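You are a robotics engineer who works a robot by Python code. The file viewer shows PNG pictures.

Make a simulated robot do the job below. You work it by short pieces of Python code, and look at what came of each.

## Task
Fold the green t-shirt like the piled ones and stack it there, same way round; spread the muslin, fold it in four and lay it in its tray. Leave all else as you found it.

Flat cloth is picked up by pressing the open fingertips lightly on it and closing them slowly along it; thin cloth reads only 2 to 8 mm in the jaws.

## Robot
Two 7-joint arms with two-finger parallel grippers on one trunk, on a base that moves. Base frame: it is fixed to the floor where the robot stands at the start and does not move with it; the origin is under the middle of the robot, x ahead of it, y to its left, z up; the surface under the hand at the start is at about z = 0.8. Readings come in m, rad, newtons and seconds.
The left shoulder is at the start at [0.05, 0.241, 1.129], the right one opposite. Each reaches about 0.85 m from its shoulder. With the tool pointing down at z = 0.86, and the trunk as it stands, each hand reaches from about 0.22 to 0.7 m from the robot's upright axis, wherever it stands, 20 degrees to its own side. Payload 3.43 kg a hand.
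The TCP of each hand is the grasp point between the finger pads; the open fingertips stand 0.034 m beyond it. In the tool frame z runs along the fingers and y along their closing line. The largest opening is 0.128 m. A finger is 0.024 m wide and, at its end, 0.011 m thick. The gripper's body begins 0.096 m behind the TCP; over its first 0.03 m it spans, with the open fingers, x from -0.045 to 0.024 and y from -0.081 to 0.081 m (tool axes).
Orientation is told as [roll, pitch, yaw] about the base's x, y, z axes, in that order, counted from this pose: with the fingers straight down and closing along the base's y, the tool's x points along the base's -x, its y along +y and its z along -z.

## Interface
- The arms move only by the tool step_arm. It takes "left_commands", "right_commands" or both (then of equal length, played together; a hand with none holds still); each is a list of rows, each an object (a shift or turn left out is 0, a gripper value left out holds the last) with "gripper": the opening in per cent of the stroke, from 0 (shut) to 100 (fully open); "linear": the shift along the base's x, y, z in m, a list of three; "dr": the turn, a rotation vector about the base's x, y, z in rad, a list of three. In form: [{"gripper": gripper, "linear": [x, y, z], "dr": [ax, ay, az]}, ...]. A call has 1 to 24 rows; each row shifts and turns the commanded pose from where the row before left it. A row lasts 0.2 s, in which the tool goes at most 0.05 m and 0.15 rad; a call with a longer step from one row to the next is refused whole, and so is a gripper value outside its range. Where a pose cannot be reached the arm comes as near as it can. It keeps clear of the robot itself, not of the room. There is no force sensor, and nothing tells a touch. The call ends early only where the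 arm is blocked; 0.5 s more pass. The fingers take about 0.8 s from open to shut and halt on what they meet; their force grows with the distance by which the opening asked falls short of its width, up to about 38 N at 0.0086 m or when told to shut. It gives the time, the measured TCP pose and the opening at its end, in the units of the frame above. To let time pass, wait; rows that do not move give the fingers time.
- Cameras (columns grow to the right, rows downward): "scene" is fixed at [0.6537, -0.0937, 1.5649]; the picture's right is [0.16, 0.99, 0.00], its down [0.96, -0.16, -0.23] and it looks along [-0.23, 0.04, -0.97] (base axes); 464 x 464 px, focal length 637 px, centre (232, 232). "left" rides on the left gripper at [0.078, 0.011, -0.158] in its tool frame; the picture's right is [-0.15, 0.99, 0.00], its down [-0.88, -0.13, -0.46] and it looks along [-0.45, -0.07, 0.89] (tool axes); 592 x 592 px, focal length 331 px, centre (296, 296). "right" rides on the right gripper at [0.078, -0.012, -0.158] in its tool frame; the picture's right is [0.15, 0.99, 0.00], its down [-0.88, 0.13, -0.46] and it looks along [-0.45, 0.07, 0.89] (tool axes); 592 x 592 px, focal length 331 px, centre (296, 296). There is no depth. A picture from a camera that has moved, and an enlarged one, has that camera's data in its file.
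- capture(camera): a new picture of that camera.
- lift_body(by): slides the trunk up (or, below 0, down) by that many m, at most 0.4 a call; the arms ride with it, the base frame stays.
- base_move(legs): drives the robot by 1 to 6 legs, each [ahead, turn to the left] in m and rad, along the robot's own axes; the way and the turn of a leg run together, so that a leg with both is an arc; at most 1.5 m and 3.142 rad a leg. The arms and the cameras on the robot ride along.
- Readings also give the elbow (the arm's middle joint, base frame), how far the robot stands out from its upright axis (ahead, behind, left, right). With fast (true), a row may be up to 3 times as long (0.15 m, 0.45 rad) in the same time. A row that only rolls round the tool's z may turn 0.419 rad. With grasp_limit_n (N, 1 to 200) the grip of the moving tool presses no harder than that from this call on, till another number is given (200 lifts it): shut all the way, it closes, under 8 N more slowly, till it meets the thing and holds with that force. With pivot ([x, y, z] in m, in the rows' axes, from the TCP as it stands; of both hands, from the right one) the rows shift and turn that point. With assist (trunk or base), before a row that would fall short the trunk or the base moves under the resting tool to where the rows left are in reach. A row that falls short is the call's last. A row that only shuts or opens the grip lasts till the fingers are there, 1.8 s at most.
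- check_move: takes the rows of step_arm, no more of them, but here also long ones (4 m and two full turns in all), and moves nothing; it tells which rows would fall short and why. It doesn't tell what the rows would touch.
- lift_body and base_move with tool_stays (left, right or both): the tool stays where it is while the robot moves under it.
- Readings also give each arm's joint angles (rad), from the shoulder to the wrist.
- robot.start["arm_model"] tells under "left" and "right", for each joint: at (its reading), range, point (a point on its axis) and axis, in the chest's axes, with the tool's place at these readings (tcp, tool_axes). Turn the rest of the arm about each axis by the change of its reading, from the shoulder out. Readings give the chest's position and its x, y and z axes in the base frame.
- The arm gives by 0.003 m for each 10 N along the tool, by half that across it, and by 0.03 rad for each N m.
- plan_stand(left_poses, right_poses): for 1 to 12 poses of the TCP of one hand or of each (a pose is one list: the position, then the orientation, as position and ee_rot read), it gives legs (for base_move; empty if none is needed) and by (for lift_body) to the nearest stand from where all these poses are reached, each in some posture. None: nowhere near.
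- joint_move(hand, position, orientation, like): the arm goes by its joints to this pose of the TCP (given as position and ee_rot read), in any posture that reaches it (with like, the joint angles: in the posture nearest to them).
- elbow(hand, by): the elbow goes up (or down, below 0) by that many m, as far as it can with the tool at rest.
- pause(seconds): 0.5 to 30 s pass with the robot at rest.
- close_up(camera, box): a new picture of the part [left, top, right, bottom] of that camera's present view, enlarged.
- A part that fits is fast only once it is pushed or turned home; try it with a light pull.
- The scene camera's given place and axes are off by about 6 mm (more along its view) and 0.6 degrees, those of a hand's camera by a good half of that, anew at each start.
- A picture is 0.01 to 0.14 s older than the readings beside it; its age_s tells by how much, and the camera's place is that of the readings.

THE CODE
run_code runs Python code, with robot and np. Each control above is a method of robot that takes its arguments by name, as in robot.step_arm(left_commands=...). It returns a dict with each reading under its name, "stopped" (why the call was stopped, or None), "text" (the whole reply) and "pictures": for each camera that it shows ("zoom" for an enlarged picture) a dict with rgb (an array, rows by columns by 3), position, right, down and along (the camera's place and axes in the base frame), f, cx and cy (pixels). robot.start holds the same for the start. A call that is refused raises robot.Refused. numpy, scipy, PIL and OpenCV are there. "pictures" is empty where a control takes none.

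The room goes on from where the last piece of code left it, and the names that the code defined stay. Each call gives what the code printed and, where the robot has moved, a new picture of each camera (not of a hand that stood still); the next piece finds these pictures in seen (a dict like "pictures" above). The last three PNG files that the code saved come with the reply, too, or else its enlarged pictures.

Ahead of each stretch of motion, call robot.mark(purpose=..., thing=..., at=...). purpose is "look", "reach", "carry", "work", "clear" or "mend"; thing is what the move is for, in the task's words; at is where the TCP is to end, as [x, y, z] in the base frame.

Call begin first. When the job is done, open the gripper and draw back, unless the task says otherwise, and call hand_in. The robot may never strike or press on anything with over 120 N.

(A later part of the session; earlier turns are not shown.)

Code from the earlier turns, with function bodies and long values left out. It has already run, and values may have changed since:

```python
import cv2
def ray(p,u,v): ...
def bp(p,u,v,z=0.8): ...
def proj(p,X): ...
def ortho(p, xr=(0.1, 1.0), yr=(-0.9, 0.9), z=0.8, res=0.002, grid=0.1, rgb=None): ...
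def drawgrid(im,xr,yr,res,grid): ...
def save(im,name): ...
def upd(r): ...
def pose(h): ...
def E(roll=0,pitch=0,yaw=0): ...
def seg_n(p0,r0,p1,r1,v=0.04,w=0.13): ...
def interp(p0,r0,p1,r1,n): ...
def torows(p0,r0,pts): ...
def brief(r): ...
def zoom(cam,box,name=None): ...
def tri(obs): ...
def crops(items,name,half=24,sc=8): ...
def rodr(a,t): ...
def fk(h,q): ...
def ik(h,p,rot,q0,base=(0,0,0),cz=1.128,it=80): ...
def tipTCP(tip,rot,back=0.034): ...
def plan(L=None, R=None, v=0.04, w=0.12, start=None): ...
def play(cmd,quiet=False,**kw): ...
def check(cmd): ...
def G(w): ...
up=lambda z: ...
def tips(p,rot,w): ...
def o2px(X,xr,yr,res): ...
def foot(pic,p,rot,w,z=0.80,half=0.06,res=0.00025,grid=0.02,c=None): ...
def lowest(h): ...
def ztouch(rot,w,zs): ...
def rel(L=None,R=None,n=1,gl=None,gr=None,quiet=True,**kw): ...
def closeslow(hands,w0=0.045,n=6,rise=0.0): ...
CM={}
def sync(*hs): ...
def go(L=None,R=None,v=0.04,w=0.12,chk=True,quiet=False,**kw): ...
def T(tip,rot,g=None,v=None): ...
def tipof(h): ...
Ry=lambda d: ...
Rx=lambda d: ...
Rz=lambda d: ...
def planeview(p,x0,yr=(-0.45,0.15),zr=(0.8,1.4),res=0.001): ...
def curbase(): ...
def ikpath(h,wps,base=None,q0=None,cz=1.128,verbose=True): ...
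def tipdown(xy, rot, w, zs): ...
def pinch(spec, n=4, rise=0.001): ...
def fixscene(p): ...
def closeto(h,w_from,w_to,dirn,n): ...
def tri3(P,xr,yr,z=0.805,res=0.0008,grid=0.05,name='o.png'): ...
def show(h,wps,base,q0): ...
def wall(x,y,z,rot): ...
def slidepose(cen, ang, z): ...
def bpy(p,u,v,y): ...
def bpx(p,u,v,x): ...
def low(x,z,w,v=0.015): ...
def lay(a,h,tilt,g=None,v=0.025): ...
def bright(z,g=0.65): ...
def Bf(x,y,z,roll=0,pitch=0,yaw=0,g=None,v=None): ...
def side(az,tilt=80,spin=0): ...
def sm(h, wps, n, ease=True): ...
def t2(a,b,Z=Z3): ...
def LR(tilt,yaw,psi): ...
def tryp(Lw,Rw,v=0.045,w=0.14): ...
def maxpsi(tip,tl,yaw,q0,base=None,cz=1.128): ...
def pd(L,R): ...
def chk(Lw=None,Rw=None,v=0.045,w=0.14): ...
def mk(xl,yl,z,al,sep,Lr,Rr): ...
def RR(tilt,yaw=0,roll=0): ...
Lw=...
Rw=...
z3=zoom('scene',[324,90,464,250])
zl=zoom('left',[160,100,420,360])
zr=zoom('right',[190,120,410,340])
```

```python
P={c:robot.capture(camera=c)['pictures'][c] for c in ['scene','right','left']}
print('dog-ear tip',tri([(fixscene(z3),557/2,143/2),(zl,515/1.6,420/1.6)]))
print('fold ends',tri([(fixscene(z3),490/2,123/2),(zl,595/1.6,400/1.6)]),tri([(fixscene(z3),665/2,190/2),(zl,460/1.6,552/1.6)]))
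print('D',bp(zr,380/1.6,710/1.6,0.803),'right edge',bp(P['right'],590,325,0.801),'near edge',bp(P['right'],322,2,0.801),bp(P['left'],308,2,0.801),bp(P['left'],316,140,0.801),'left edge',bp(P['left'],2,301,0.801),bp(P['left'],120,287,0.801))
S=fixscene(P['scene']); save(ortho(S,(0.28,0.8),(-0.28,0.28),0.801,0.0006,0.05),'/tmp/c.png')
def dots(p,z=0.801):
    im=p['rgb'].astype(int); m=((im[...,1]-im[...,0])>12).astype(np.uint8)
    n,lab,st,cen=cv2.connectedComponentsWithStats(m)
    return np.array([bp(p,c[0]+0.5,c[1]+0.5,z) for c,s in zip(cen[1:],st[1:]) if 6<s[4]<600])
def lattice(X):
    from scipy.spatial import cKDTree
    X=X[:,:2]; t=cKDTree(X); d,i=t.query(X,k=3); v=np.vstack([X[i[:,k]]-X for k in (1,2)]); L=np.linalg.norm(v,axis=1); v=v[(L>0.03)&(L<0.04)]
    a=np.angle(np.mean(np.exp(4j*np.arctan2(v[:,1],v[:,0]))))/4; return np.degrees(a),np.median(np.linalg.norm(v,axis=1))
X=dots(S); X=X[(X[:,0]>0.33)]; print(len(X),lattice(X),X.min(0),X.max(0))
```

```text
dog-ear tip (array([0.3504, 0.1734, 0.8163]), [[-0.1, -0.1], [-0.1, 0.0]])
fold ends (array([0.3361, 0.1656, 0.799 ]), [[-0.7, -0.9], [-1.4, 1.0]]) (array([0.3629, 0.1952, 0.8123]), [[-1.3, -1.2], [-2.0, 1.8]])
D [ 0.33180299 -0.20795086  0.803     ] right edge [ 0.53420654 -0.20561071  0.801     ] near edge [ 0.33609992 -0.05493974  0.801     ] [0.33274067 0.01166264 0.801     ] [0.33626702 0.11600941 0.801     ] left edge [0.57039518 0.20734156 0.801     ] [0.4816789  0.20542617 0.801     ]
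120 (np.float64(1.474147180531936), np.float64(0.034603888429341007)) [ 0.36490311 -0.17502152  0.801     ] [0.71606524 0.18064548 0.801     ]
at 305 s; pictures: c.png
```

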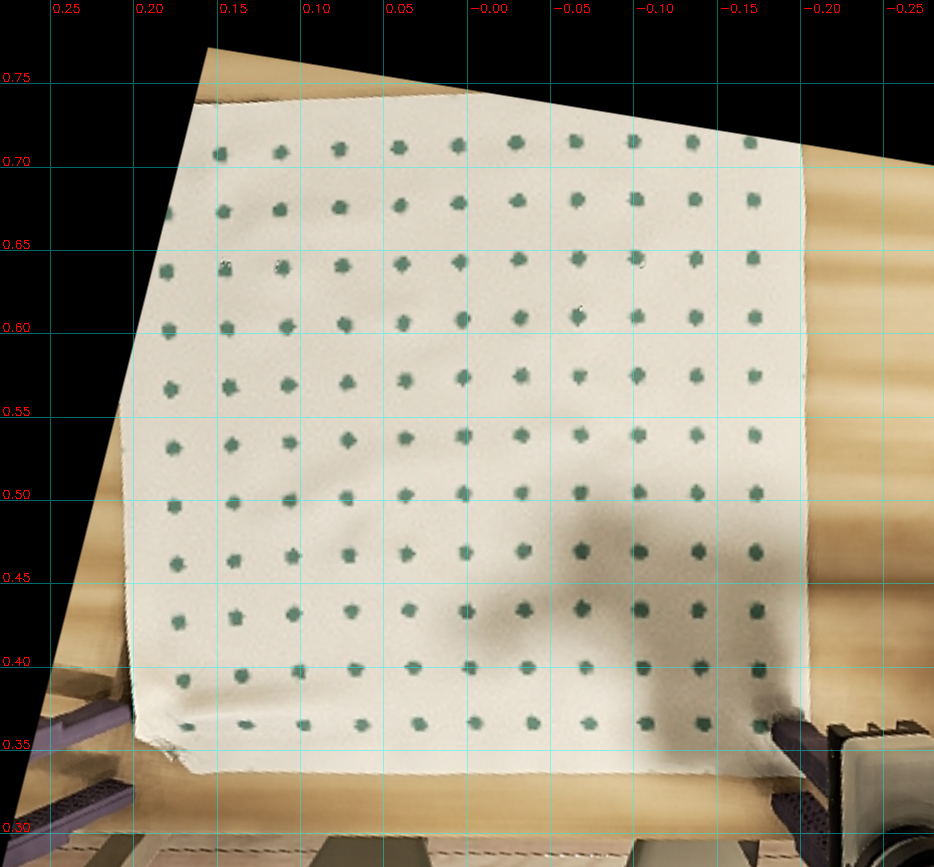

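```python
rA=E(0,0,45)*Rx(2)
print('outer(+y) finger dz',rA.apply([0,0.03,0]))
cA=[0.365,0.158]
for tl in (0,4,6,8,10,12,15):
    print(tl,chk([T([0.5,0.2,0.9],E(0,0,10)),T([0.719,0.198,0.80],E(0,-tl,-45))],None)[0],chk(None,[T([0.5,-0.2,0.9],E(0,0,-110)),T([0.729,-0.184,0.80],E(0,tl,-135))])[0])
Lw=[T([0.355,0.225,0.828],LR(28,-85,86),G(0.03),0.02),T([0.362,0.19,0.85],LR(10,-85,58),G(0.004)),T([0.365,0.158,0.83],rA,G(0.002),0.02)]
Rw=[T([0.345,-0.197,0.835],RR(-4,-1,10),G(0.03),0.02),T([0.50,-0.195,0.89],E(0,0,-108),G(0.028)),T([0.62,-0.19,0.885],E(0,5,-122),G(0.026),0.04)]
ikpath('left',Lw); print(chk(Lw,Rw))
```

```text
outer(+y) finger dz [-0.02120028  0.02120028  0.00104698]
0 True False
4 True True
6 True True
8 True True
10 True True
12 True True
15 True True
  left [0.35 0.24 0.86] err 0.000 [ 1.45  1.64 -1.71  2.37  1.76 -1.04  2.11] elb [0.11 0.54 1.13] wr [0.34 0.35 1.07]
  left [0.36 0.2  0.88] err 0.000 [ 1.54  1.23 -1.59  2.46  1.57 -1.38  2.23] elb [0.24 0.51 1.12] wr [0.36 0.24 1.12]
  left [0.37 0.16 0.86] err 0.000 [ 1.54  0.86 -1.65  2.37  1.5  -1.54  2.29] elb [0.33 0.45 1.12] wr [0.37 0.15 1.1 ]
(True, '10 rows: every row is in reach')
at 305 s; pictures: scene
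```

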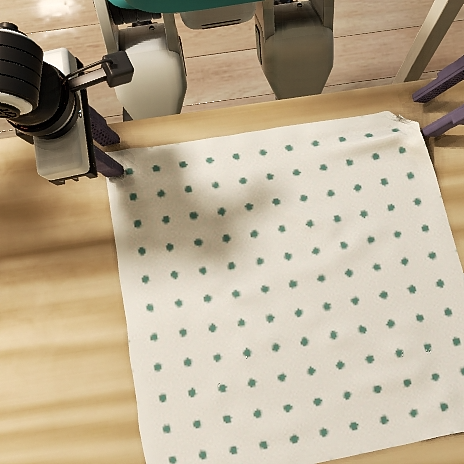

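```python
robot.mark(purpose='work',thing='muslin',at=[0.365,0.158,0.835])
Lw.append(T([0.365,0.158,0.812],rA,G(0.002),0.012)); Rw.append(T([0.66,-0.187,0.875],E(0,6,-130),G(0.026),0.03))
r=go(Lw,Rw)
zl=zoom('left',[200,150,400,350]); save(cv2.resize(bright(zl,0.9),None,fx=1.5,fy=1.5,interpolation=cv2.INTER_CUBIC),'/tmp/b.png')
z3=zoom('scene',[344,80,464,200]); save(cv2.resize(z3['rgb'],None,fx=2,fy=2,interpolation=cv2.INTER_CUBIC),'/tmp/a.png')
```

```text
12 rows: every row is in reach
t 308.0 stopped: None
  left [0.3673, 0.1561, 0.8482] [ 2.1  0.3 44.6] w 0.0 q [1.611, 0.848, -1.784, 2.351, 1.487, -1.445, 2.283] elb [0.3374, 0.4458, 1.1302]
  right [0.6605, -0.1896, 0.9084] [   0.3    5.8 -130.1] w 0.0261 q [1.841, 0.447, -2.011, 1.187, -1.197, 1.274, -0.222] elb [0.398, -0.3694, 1.1923]
  base [0.0646, -0.0164, 0.003] chest [0.067, -0.0162, 1.1245] [-0.296, 0.105]
at 308 s; pictures: scene, right, left, b.png, a.png
```

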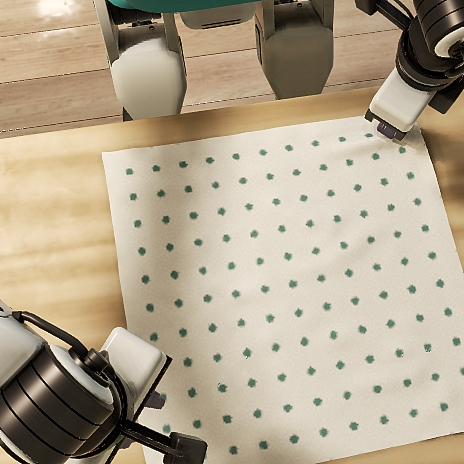

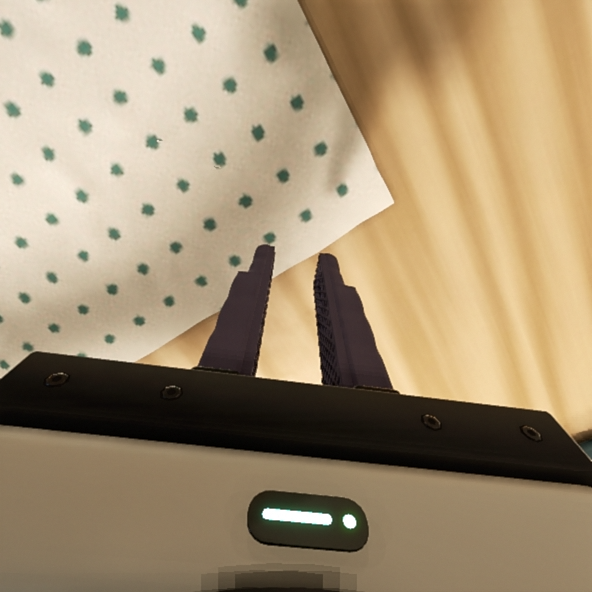

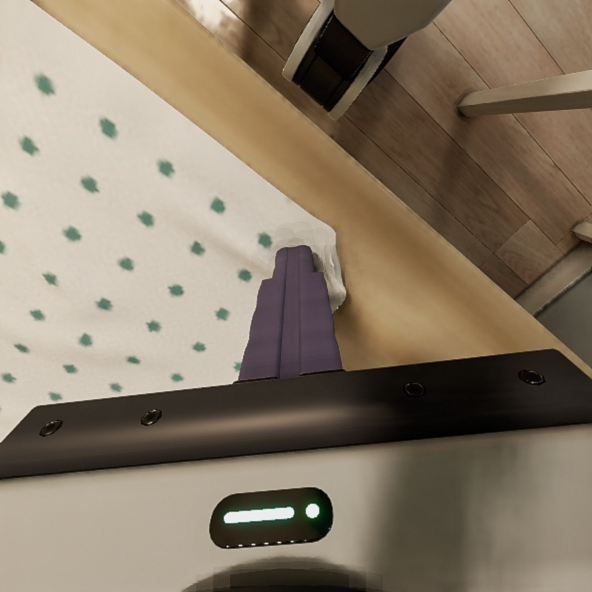

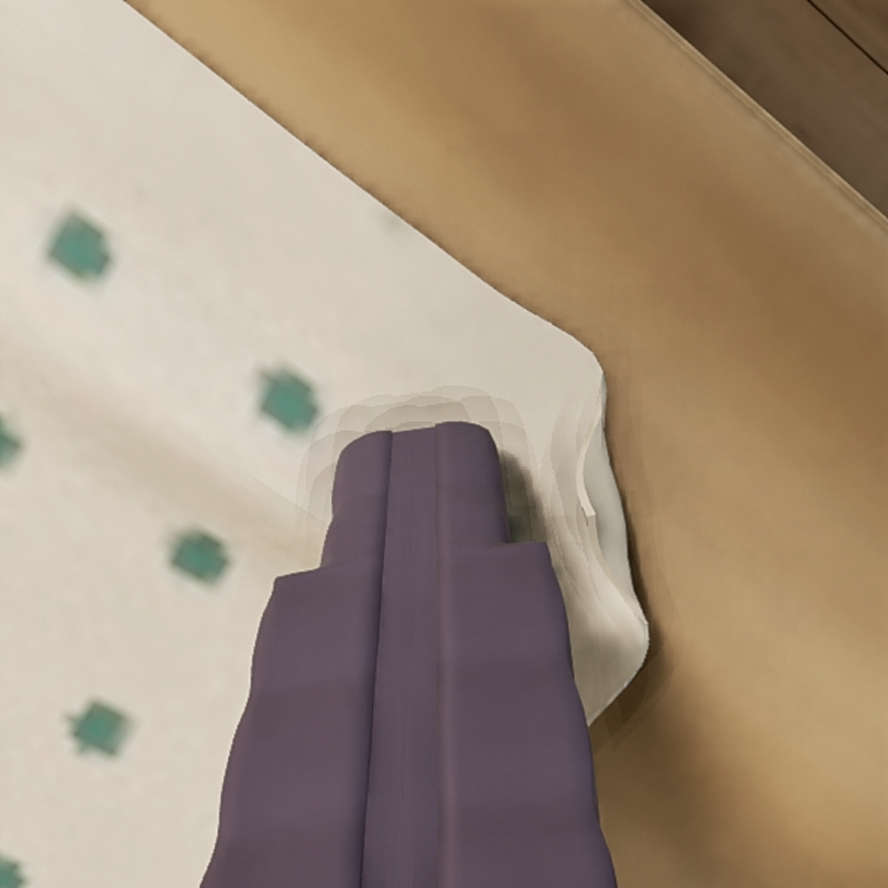

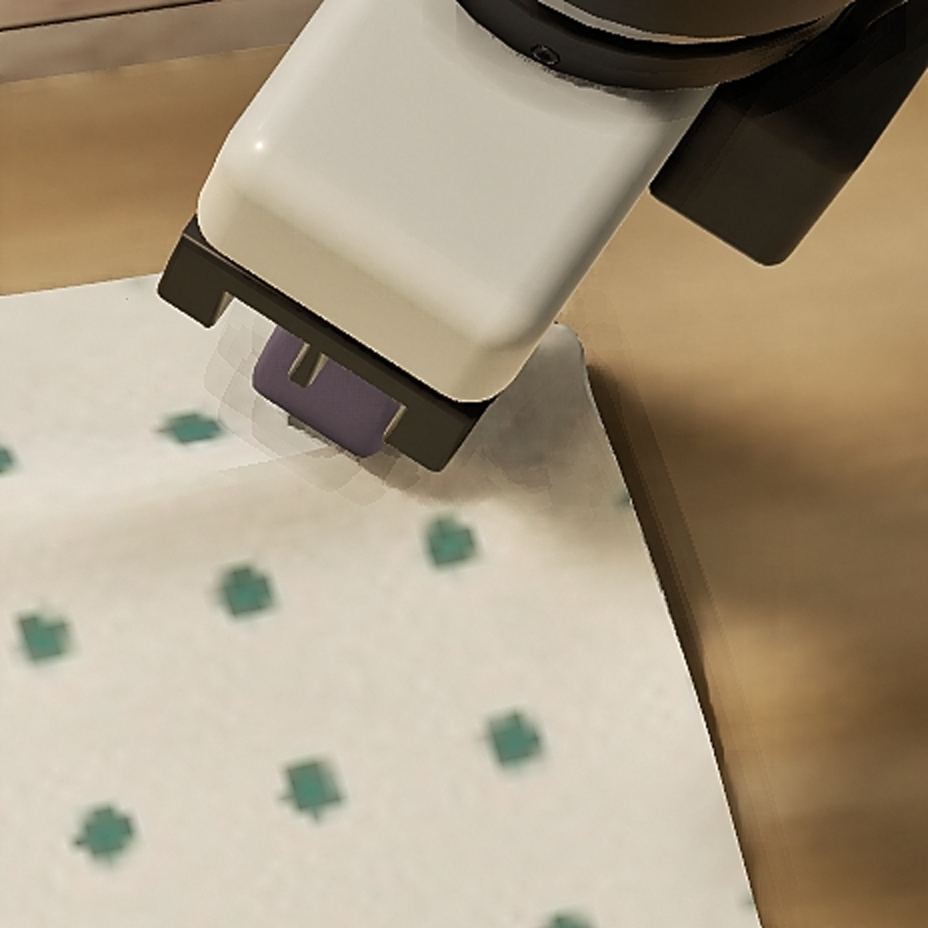

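```python
p0=tipdown([0.365,0.158],rA,0.0,0.7992)
r=go([(p0,rA,0.0,0.006)],quiet=True); print(lowest('left'))
u=np.array([-0.7071,0.7071,0]); n=6; w=0.05
d=u*(w/2+0.002)+[0,0,0.001]
cmd={'left_commands':[dict(gripper=G(w*(i+1)/n),linear=(d/n).tolist()) for i in range(n)]+[dict(gripper=G(w))]}
CM['left']=(CM['left'][0]+d,CM['left'][1]); r=play(cmd); print(lowest('left'))
zl=zoom('left',[200,150,400,350]); save(cv2.resize(bright(zl,0.9),None,fx=1.5,fy=1.5,interpolation=cv2.INTER_CUBIC),'/tmp/b.png')
```

```text
3 rows: every row is in reach
0.8014881765139752
t 310.5 stopped: None
  left [0.3494, 0.1752, 0.8361] [ 1.6  0.3 44.8] w 0.0501 q [1.581, 0.942, -1.815, 2.435, 1.415, -1.433, 2.279] elb [0.3156, 0.4661, 1.1221]
  right [0.6605, -0.1898, 0.9087] [   0.3    5.8 -130.1] w 0.0261 q [1.843, 0.447, -2.011, 1.187, -1.197, 1.274, -0.222] elb [0.3975, -0.3761, 1.1974]
  base [0.0647, -0.0164, 0.003] chest [0.0668, -0.0163, 1.1246] [-0.296, 0.105]
0.8010444967173738
at 310 s; pictures: scene, left, b.png
```

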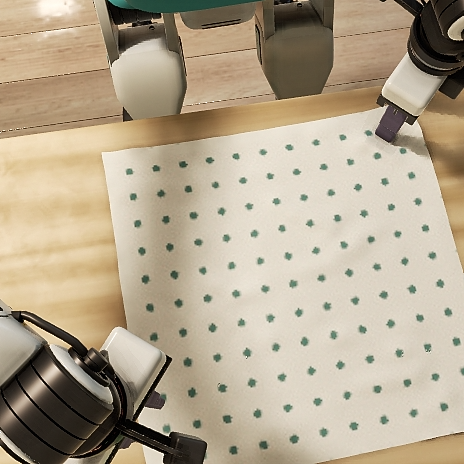

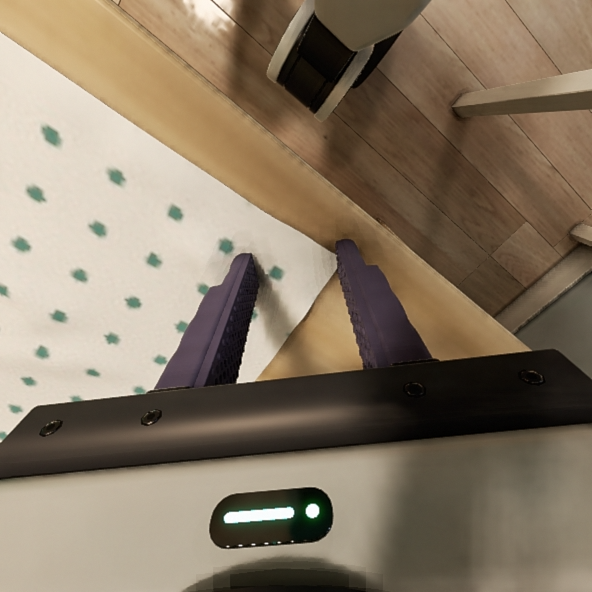

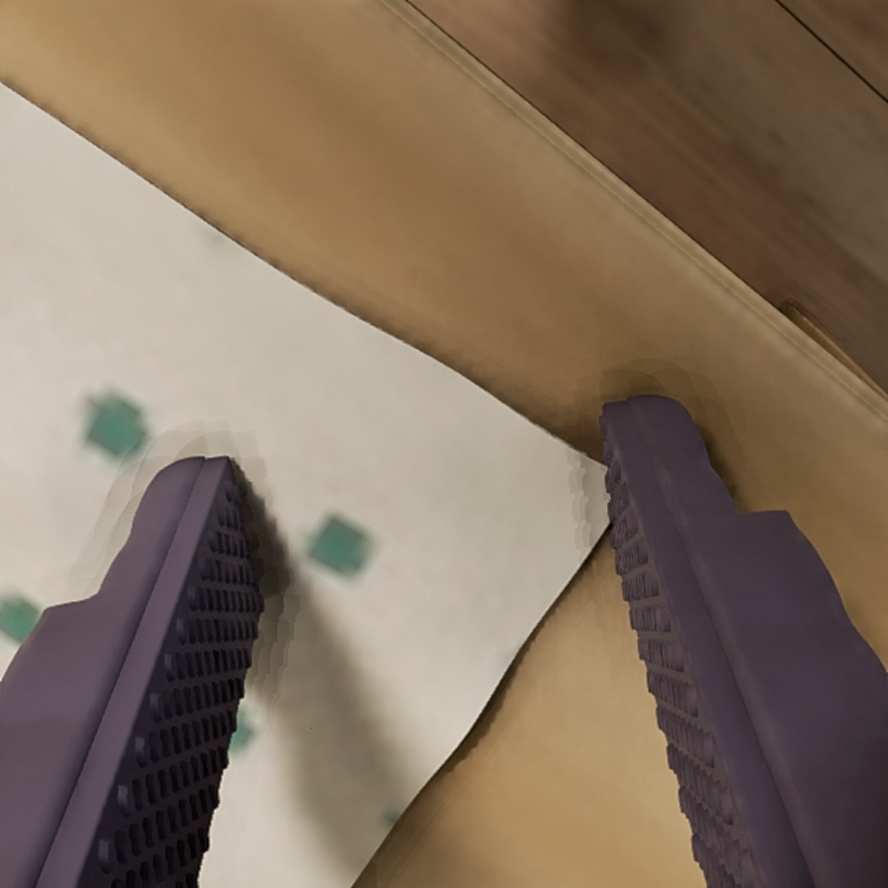

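```python
pr=robot.capture(camera='right')['pictures']['right']
C=bp(pr,394.5,203,0.801); print('C',C)
Bc=np.array([0.735,0.214,0.801])
uL=np.array([0.7071,0.7071,0]); uR=np.array([0.7071,-0.7071,0])
rL=E(0,-2,-45); rR=E(0,5,-135)
cL=Bc-0.022*uL; cR=C-0.022*uR
robot.mark(purpose='reach',thing='muslin',at=[cL[0],cL[1],0.835])
Lw=[T([0.352,0.176,0.83],rA,G(0.05),0.02),T([0.55,0.19,0.88],E(0,0,0),G(0.027)),T([cL[0],cL[1],0.835],rL,G(0.027))]
Rw=[CM['right']+(None,),T([0.70,-0.186,0.86],E(0,5,-133),G(0.027)),T([cR[0],cR[1],0.835],rR,G(0.027))]
r=go(Lw,Rw,w=0.13)
zl=zoom('left',[200,130,400,330]); zr=zoom('right',[200,130,400,330])
save(np.hstack([zl['rgb'],zr['rgb']]),'/tmp/b.png')
```

```text
C [ 0.74681346 -0.20233258  0.801     ]
16 rows: every row is in reach
t 314.4 stopped: None
  left [0.717, 0.1977, 0.8684] [ -0.2  -1.7 -45. ] w 0.0268 q [1.548, 0.237, -1.602, 0.565, 1.607, -1.506, -0.464] elb [0.4236, 0.2804, 1.1138]
  right [0.7319, -0.1892, 0.8684] [   0.2    5.2 -135. ] w 0.027 q [1.635, 0.143, -1.976, 0.51, -1.154, 1.356, -0.463] elb [0.4287, -0.2822, 1.1377]
  base [0.0647, -0.0164, 0.003] chest [0.067, -0.0173, 1.1243] [-0.296, 0.105]
at 314 s; pictures: scene, right, left, b.png
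```

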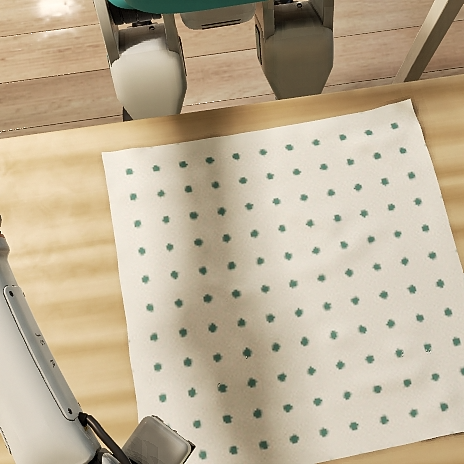

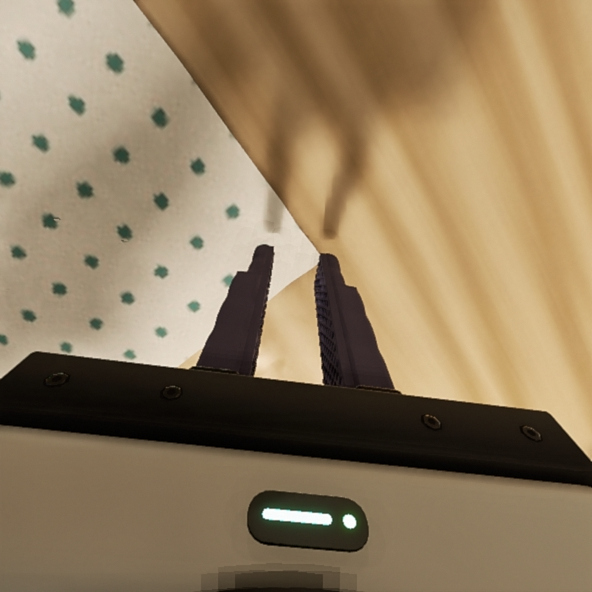

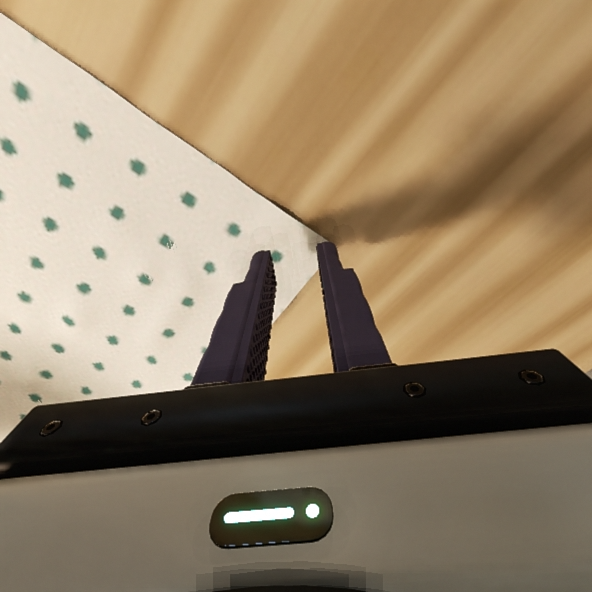

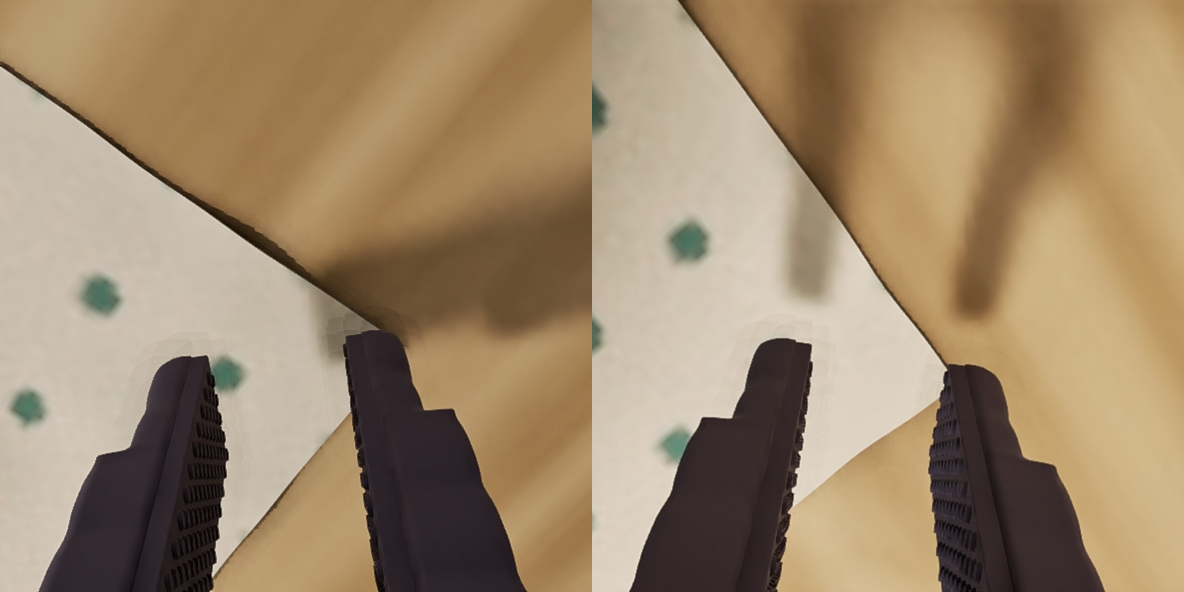

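```python
def isect(p1,p2,p3,p4):
    A=np.array([p2[:2]-p1[:2],p3[:2]-p4[:2]]).T; t=np.linalg.solve(A,p3[:2]-p1[:2]); return np.r_[p1[:2]+t[0]*(p2[:2]-p1[:2]),p1[2]]
f=lambda z,u,v: bp(z,u,v,0.8015)
Bc=isect(f(zl,200,207),f(zl,375,328),f(zl,260,523),f(zl,348,413))
C=isect(f(zr,845-592,230),f(zr,945-592,363),f(zr,850-592,460),f(zr,937-592,400))
S=fixscene(robot.capture(camera='scene')['pictures']['scene'])
A0=bp(S,411.5,99,0.801); D0=bp(S,102,152,0.801)
print('B',Bc,'C',C,'A',A0,'D',D0)
cL=Bc-0.0235*uL; cR=C-0.0235*uR+0.003*np.array([0.7071,0.7071,0])
pL=tipdown(cL[:2],rL,0.027,0.7985); pR=tipdown(cR[:2],rR,0.027,0.7985)
save(np.hstack([foot(zl,pL,rL,0.027,0.8015,0.05,0.0002),foot(zr,pR,rR,0.027,0.8015,0.05,0.0002)]),'/tmp/a.png')
print('left off',pose('left')[0]-CM['left'][0],'right off',pose('right')[0]-CM['right'][0])
```

```text
B [0.7405932  0.21474266 0.8015    ] C [ 0.74683548 -0.20322188  0.8015    ] A [0.32551017 0.19829695 0.801     ] D [ 0.33351991 -0.20642655  0.801     ]
left off [-0.00160476 -0.00158284 -0.00057929] right off [ 0.0027381  -0.00032825 -0.00047062]
at 314 s; pictures: a.png
```

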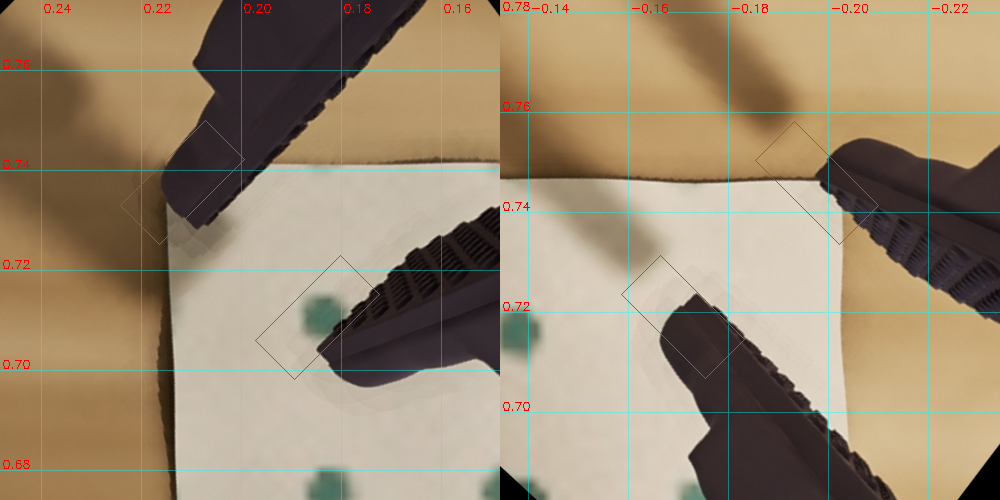

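```python
cR=C-0.0245*uR+0.005*np.array([0.7071,0.7071,0])
pL=tipdown(cL[:2]+[0.0014,0.0014],rL,0.027,0.7985); pR=tipdown(cR[:2]+[-0.0025,0],rR,0.027,0.7985)
r=go([(pL+[0,0,0.008],rL,None,0.015),(pL,rL,None,0.005)],[(pR+[0,0,0.008],rR,None,0.015),(pR,rR,None,0.005)],quiet=True)
print(lowest('left'),lowest('right'),tipof('left'),tipof('right'))
if max(lowest('left'),lowest('right'))<0.8015:
    r=pinch({'left':(0.027,-uL[:2]*0.0125),'right':(0.027,-uR[:2]*0.0125)},n=5,rise=0.001)
zl=zoom('left',[220,170,380,330]); zr=zoom('right',[220,170,380,330])
save(np.hstack([zl['rgb'],zr['rgb']]),'/tmp/b.png')
```

```text
4 rows: every row is in reach
0.8022066428103558 0.8013454759883586 [0.72547413 0.19883172 0.80261537] [ 0.73405046 -0.1812898   0.80265414]
at 315 s; pictures: scene, right, left, b.png
```

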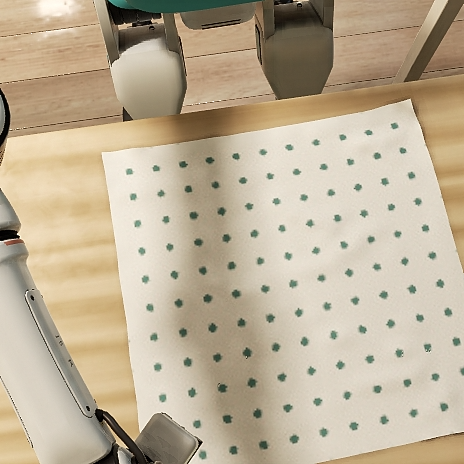

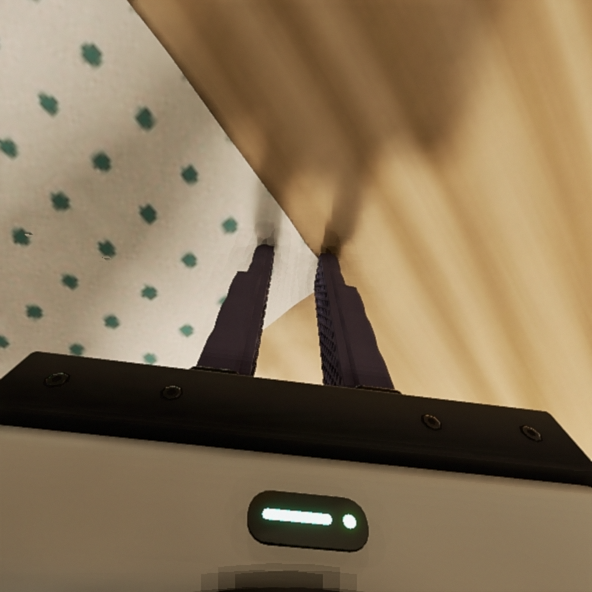

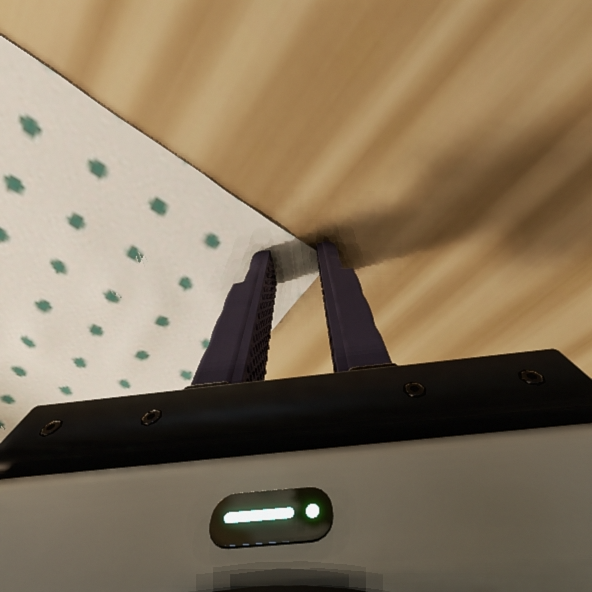

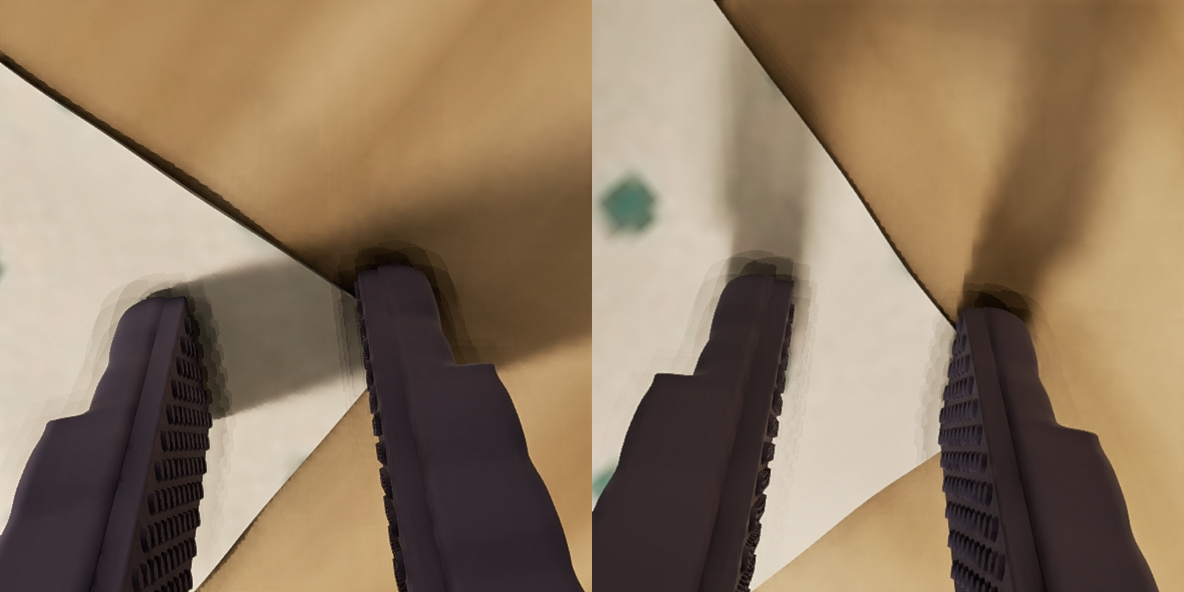

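```python
r=pinch({'left':(0.027,-uL[:2]*0.0125),'right':(0.027,-uR[:2]*0.0125)},n=5,rise=0.0)
print(lowest('left'),lowest('right'),tipof('left'),tipof('right'))
zl=zoom('left',[220,170,380,330]); zr=zoom('right',[220,170,380,330])
save(np.hstack([zl['rgb'],zr['rgb']]),'/tmp/b.png')
```

```text
t 316.8 stopped: None
  left [0.7164, 0.1916, 0.836] [  0.5  -1.9 -45. ] w 0.0001 q [1.501, 0.222, -1.655, 0.564, 1.628, -1.428, -0.449] elb [0.4229, 0.2755, 1.1035]
  right [0.723, -0.1749, 0.8357] [   0.2    5.2 -135.2] w 0.0017 q [1.592, 0.152, -1.986, 0.579, -1.176, 1.283, -0.398] elb [0.4305, -0.2863, 1.1223]
  base [0.0646, -0.0164, 0.003] chest [0.0662, -0.0156, 1.1266] [-0.296, 0.105]
0.8015244681084475 0.8007238108013205 [0.71740981 0.1909755  0.80202074] [ 0.72524087 -0.17281982  0.80183776]
at 317 s; pictures: scene, right, left, b.png
```

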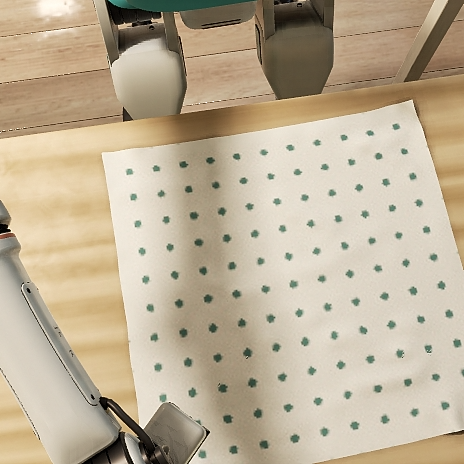

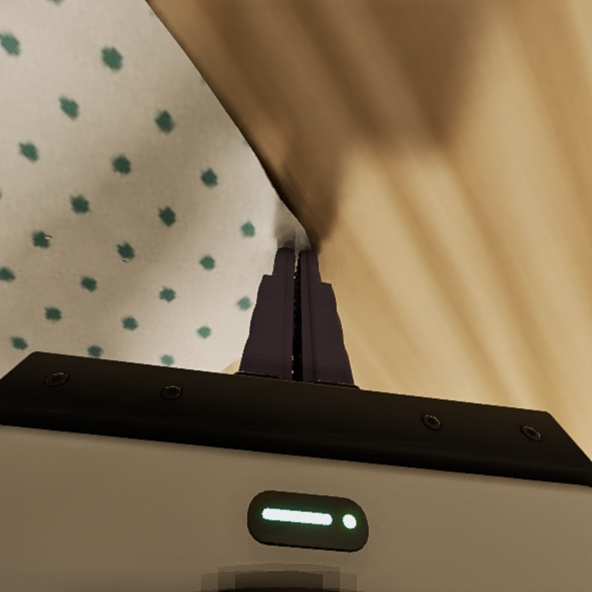

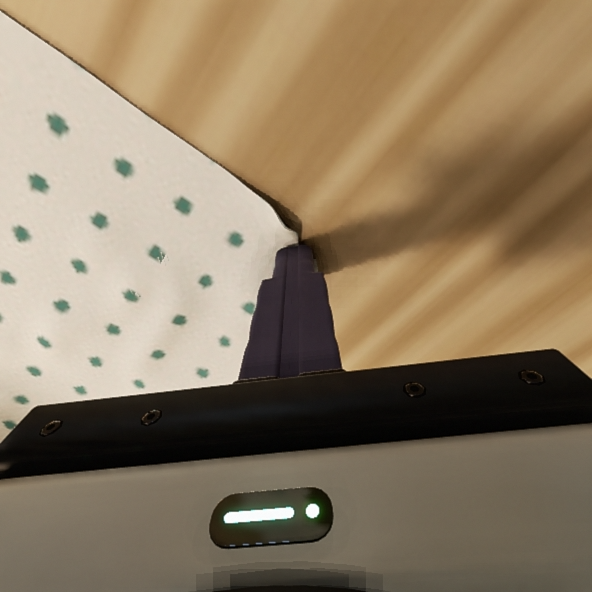

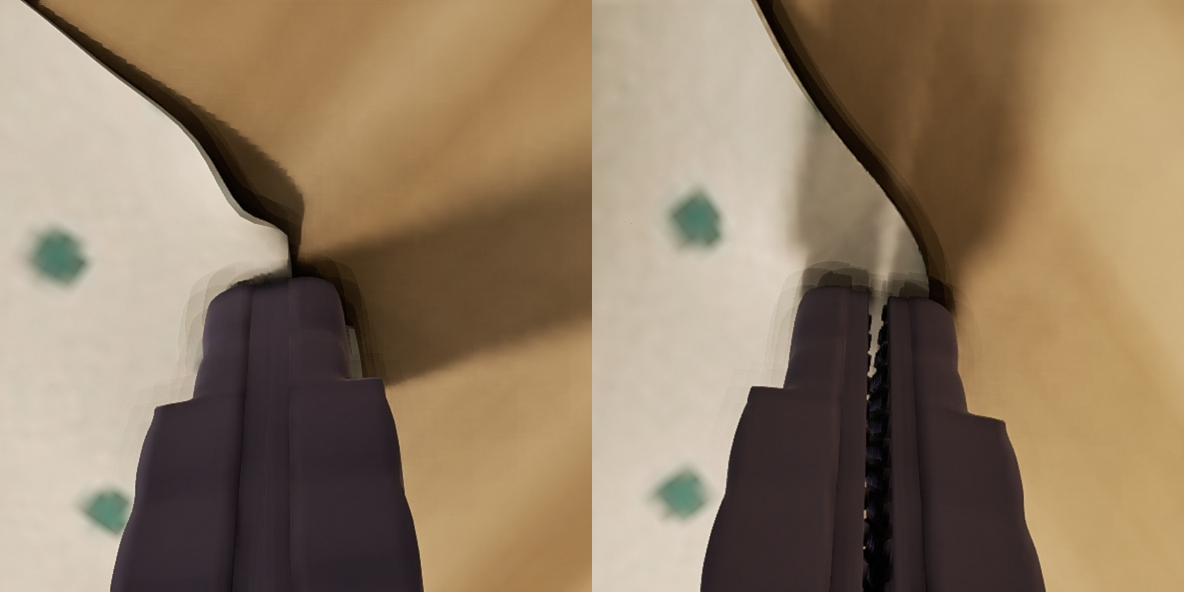

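```python
robot.mark(purpose='mend',thing='muslin',at=[0.72,0.194,0.835])
cL=Bc-0.031*uL
pL=tipdown(cL[:2]+[0.0005,0.0005],rL,0.04,0.7985)
r=go([(CM['left'][0]+[0,0,0.010],rL,0.0,0.01),(pL+[0,0,0.011],rL,G(0.04),0.002)])
zl=zoom('left',[210,160,390,340])
save(np.hstack([zl['rgb'],cv2.resize(foot(zl,pL,rL,0.04,0.8015,0.05,0.0002),(592,592))]),'/tmp/b.png')
```

```text
3 rows: every row is in reach
t 318.5 stopped: None
  left [0.7179, 0.1935, 0.8451] [ -0.1  -1.9 -45. ] w 0.0397 q [1.513, 0.215, -1.644, 0.534, 1.632, -1.45, -0.471] elb [0.4235, 0.2714, 1.1085]
  right [0.723, -0.1749, 0.8356] [   0.2    5.2 -135.3] w 0.0017 q [1.592, 0.152, -1.986, 0.578, -1.176, 1.285, -0.4] elb [0.4261, -0.2845, 1.1239]
  base [0.0647, -0.0164, 0.003] chest [0.0665, -0.0156, 1.1265] [-0.296, 0.105]
at 318 s; pictures: scene, left, b.png
```

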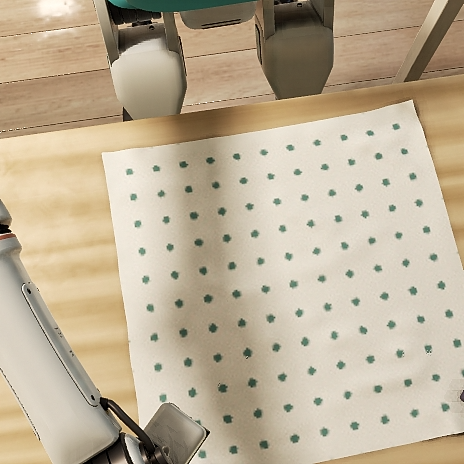

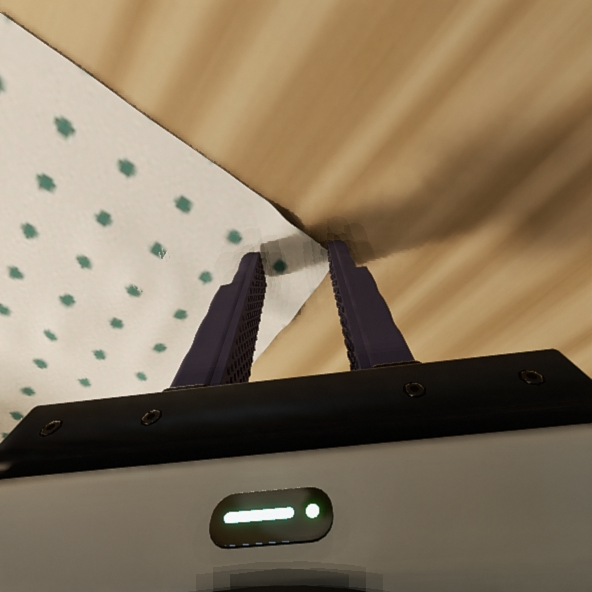

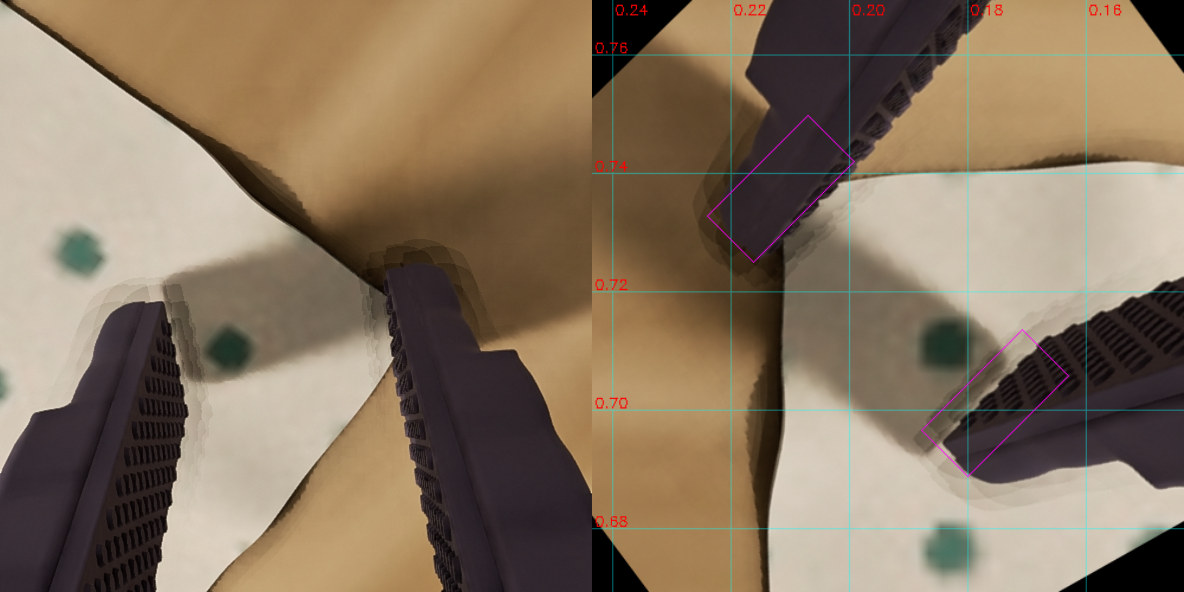

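```python
rL=E(0,0,-90); w0=0.036
cL=np.array([0.7385-0.007-w0/2,0.2115-0.0145])
pL=tipdown(cL,rL,w0,0.7985)
r=go([(pL+[0,0,0.010],rL,G(w0),0.01),(pL,rL,None,0.005)],w=0.14,quiet=True)
print(lowest('left'),tipof('left'))
zl=zoom('left',[210,160,390,340])
r=pinch({'left':(w0,(-0.0165,0))},n=6,rise=0.0)
print(lowest('left'),tipof('left'))
zl2=zoom('left',[210,160,390,340])
save(np.hstack([zl['rgb'],zl2['rgb']]),'/tmp/b.png')
```

```text
8 rows: every row is in reach
0.8013589340213887 [0.71463386 0.19606586 0.80140003]
t 321.9 stopped: None
  left [0.7004, 0.1951, 0.8361] [  0.2   0.2 -90.3] w 0.0024 q [1.51, 0.293, -1.66, 0.712, 1.609, -1.454, -1.159] elb [0.4197, 0.2966, 1.1051]
  right [0.723, -0.1749, 0.8356] [ 1.000e-01  5.200e+00 -1.352e+02] w 0.0017 q [1.593, 0.152, -1.986, 0.579, -1.176, 1.285, -0.398] elb [0.4283, -0.2857, 1.1259]
  base [0.0647, -0.0164, 0.003] chest [0.0666, -0.0172, 1.125] [-0.296, 0.105]
0.8020037446456302 [0.70053671 0.19523529 0.80210054]
at 322 s; pictures: scene, left, b.png
```

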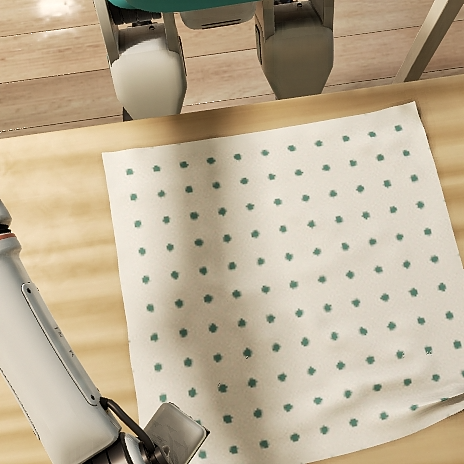

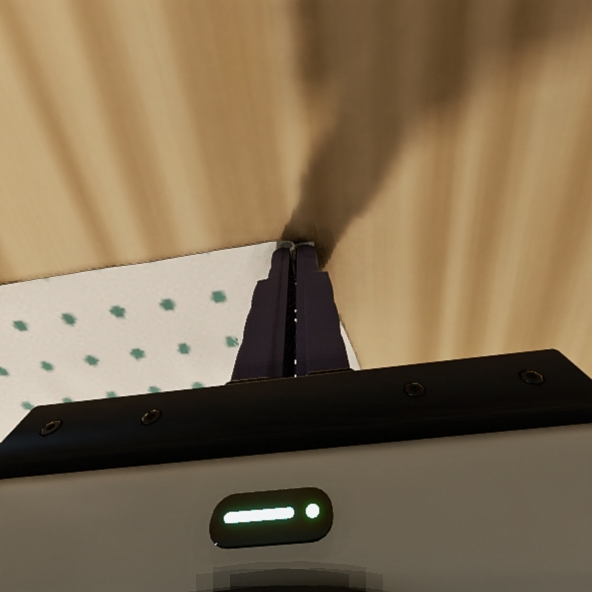

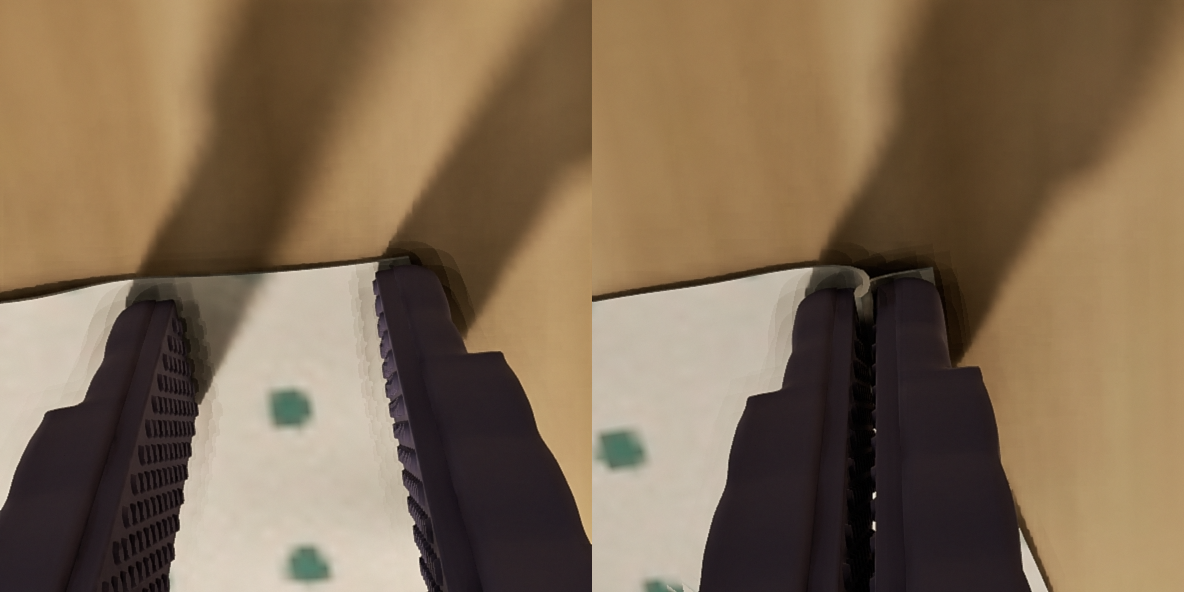

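```python
robot.mark(purpose='work',thing='muslin',at=[0.37,0.188,0.845])
Lw=[T([0.690,0.194,0.825],E(0,0,-90),None,0.012),T([0.655,0.193,0.865],E(0,-4,0)*Rz(-90),None,0.025)]
Rw=[T([0.711,-0.173,0.827],E(0,4,-132),None,0.012),T([0.672,-0.174,0.872],E(0,0,-122),None,0.025)]
r=go(Lw,Rw)
zl=zoom('left',[200,150,400,350]); zr=zoom('right',[200,150,400,350])
save(np.hstack([zl['rgb'],zr['rgb']]),'/tmp/b.png')
```

```text
6 rows: every row is in reach
t 323.6 stopped: None
  left [0.6526, 0.1926, 0.9008] [  4.   -0.1 -90.3] w 0.0024 q [1.632, 0.539, -1.646, 1.234, 1.593, -1.494, -0.881] elb [0.392, 0.367, 1.1431]
  right [0.6738, -0.1755, 0.9057] [ 1.000e-01  3.000e-01 -1.223e+02] w 0.0016 q [1.785, 0.293, -1.983, 0.955, -1.197, 1.408, -0.414] elb [0.4125, -0.3254, 1.1813]
  base [0.0646, -0.0164, 0.003] chest [0.0673, -0.0155, 1.124] [-0.296, 0.105]
at 324 s; pictures: scene, right, left, b.png
```

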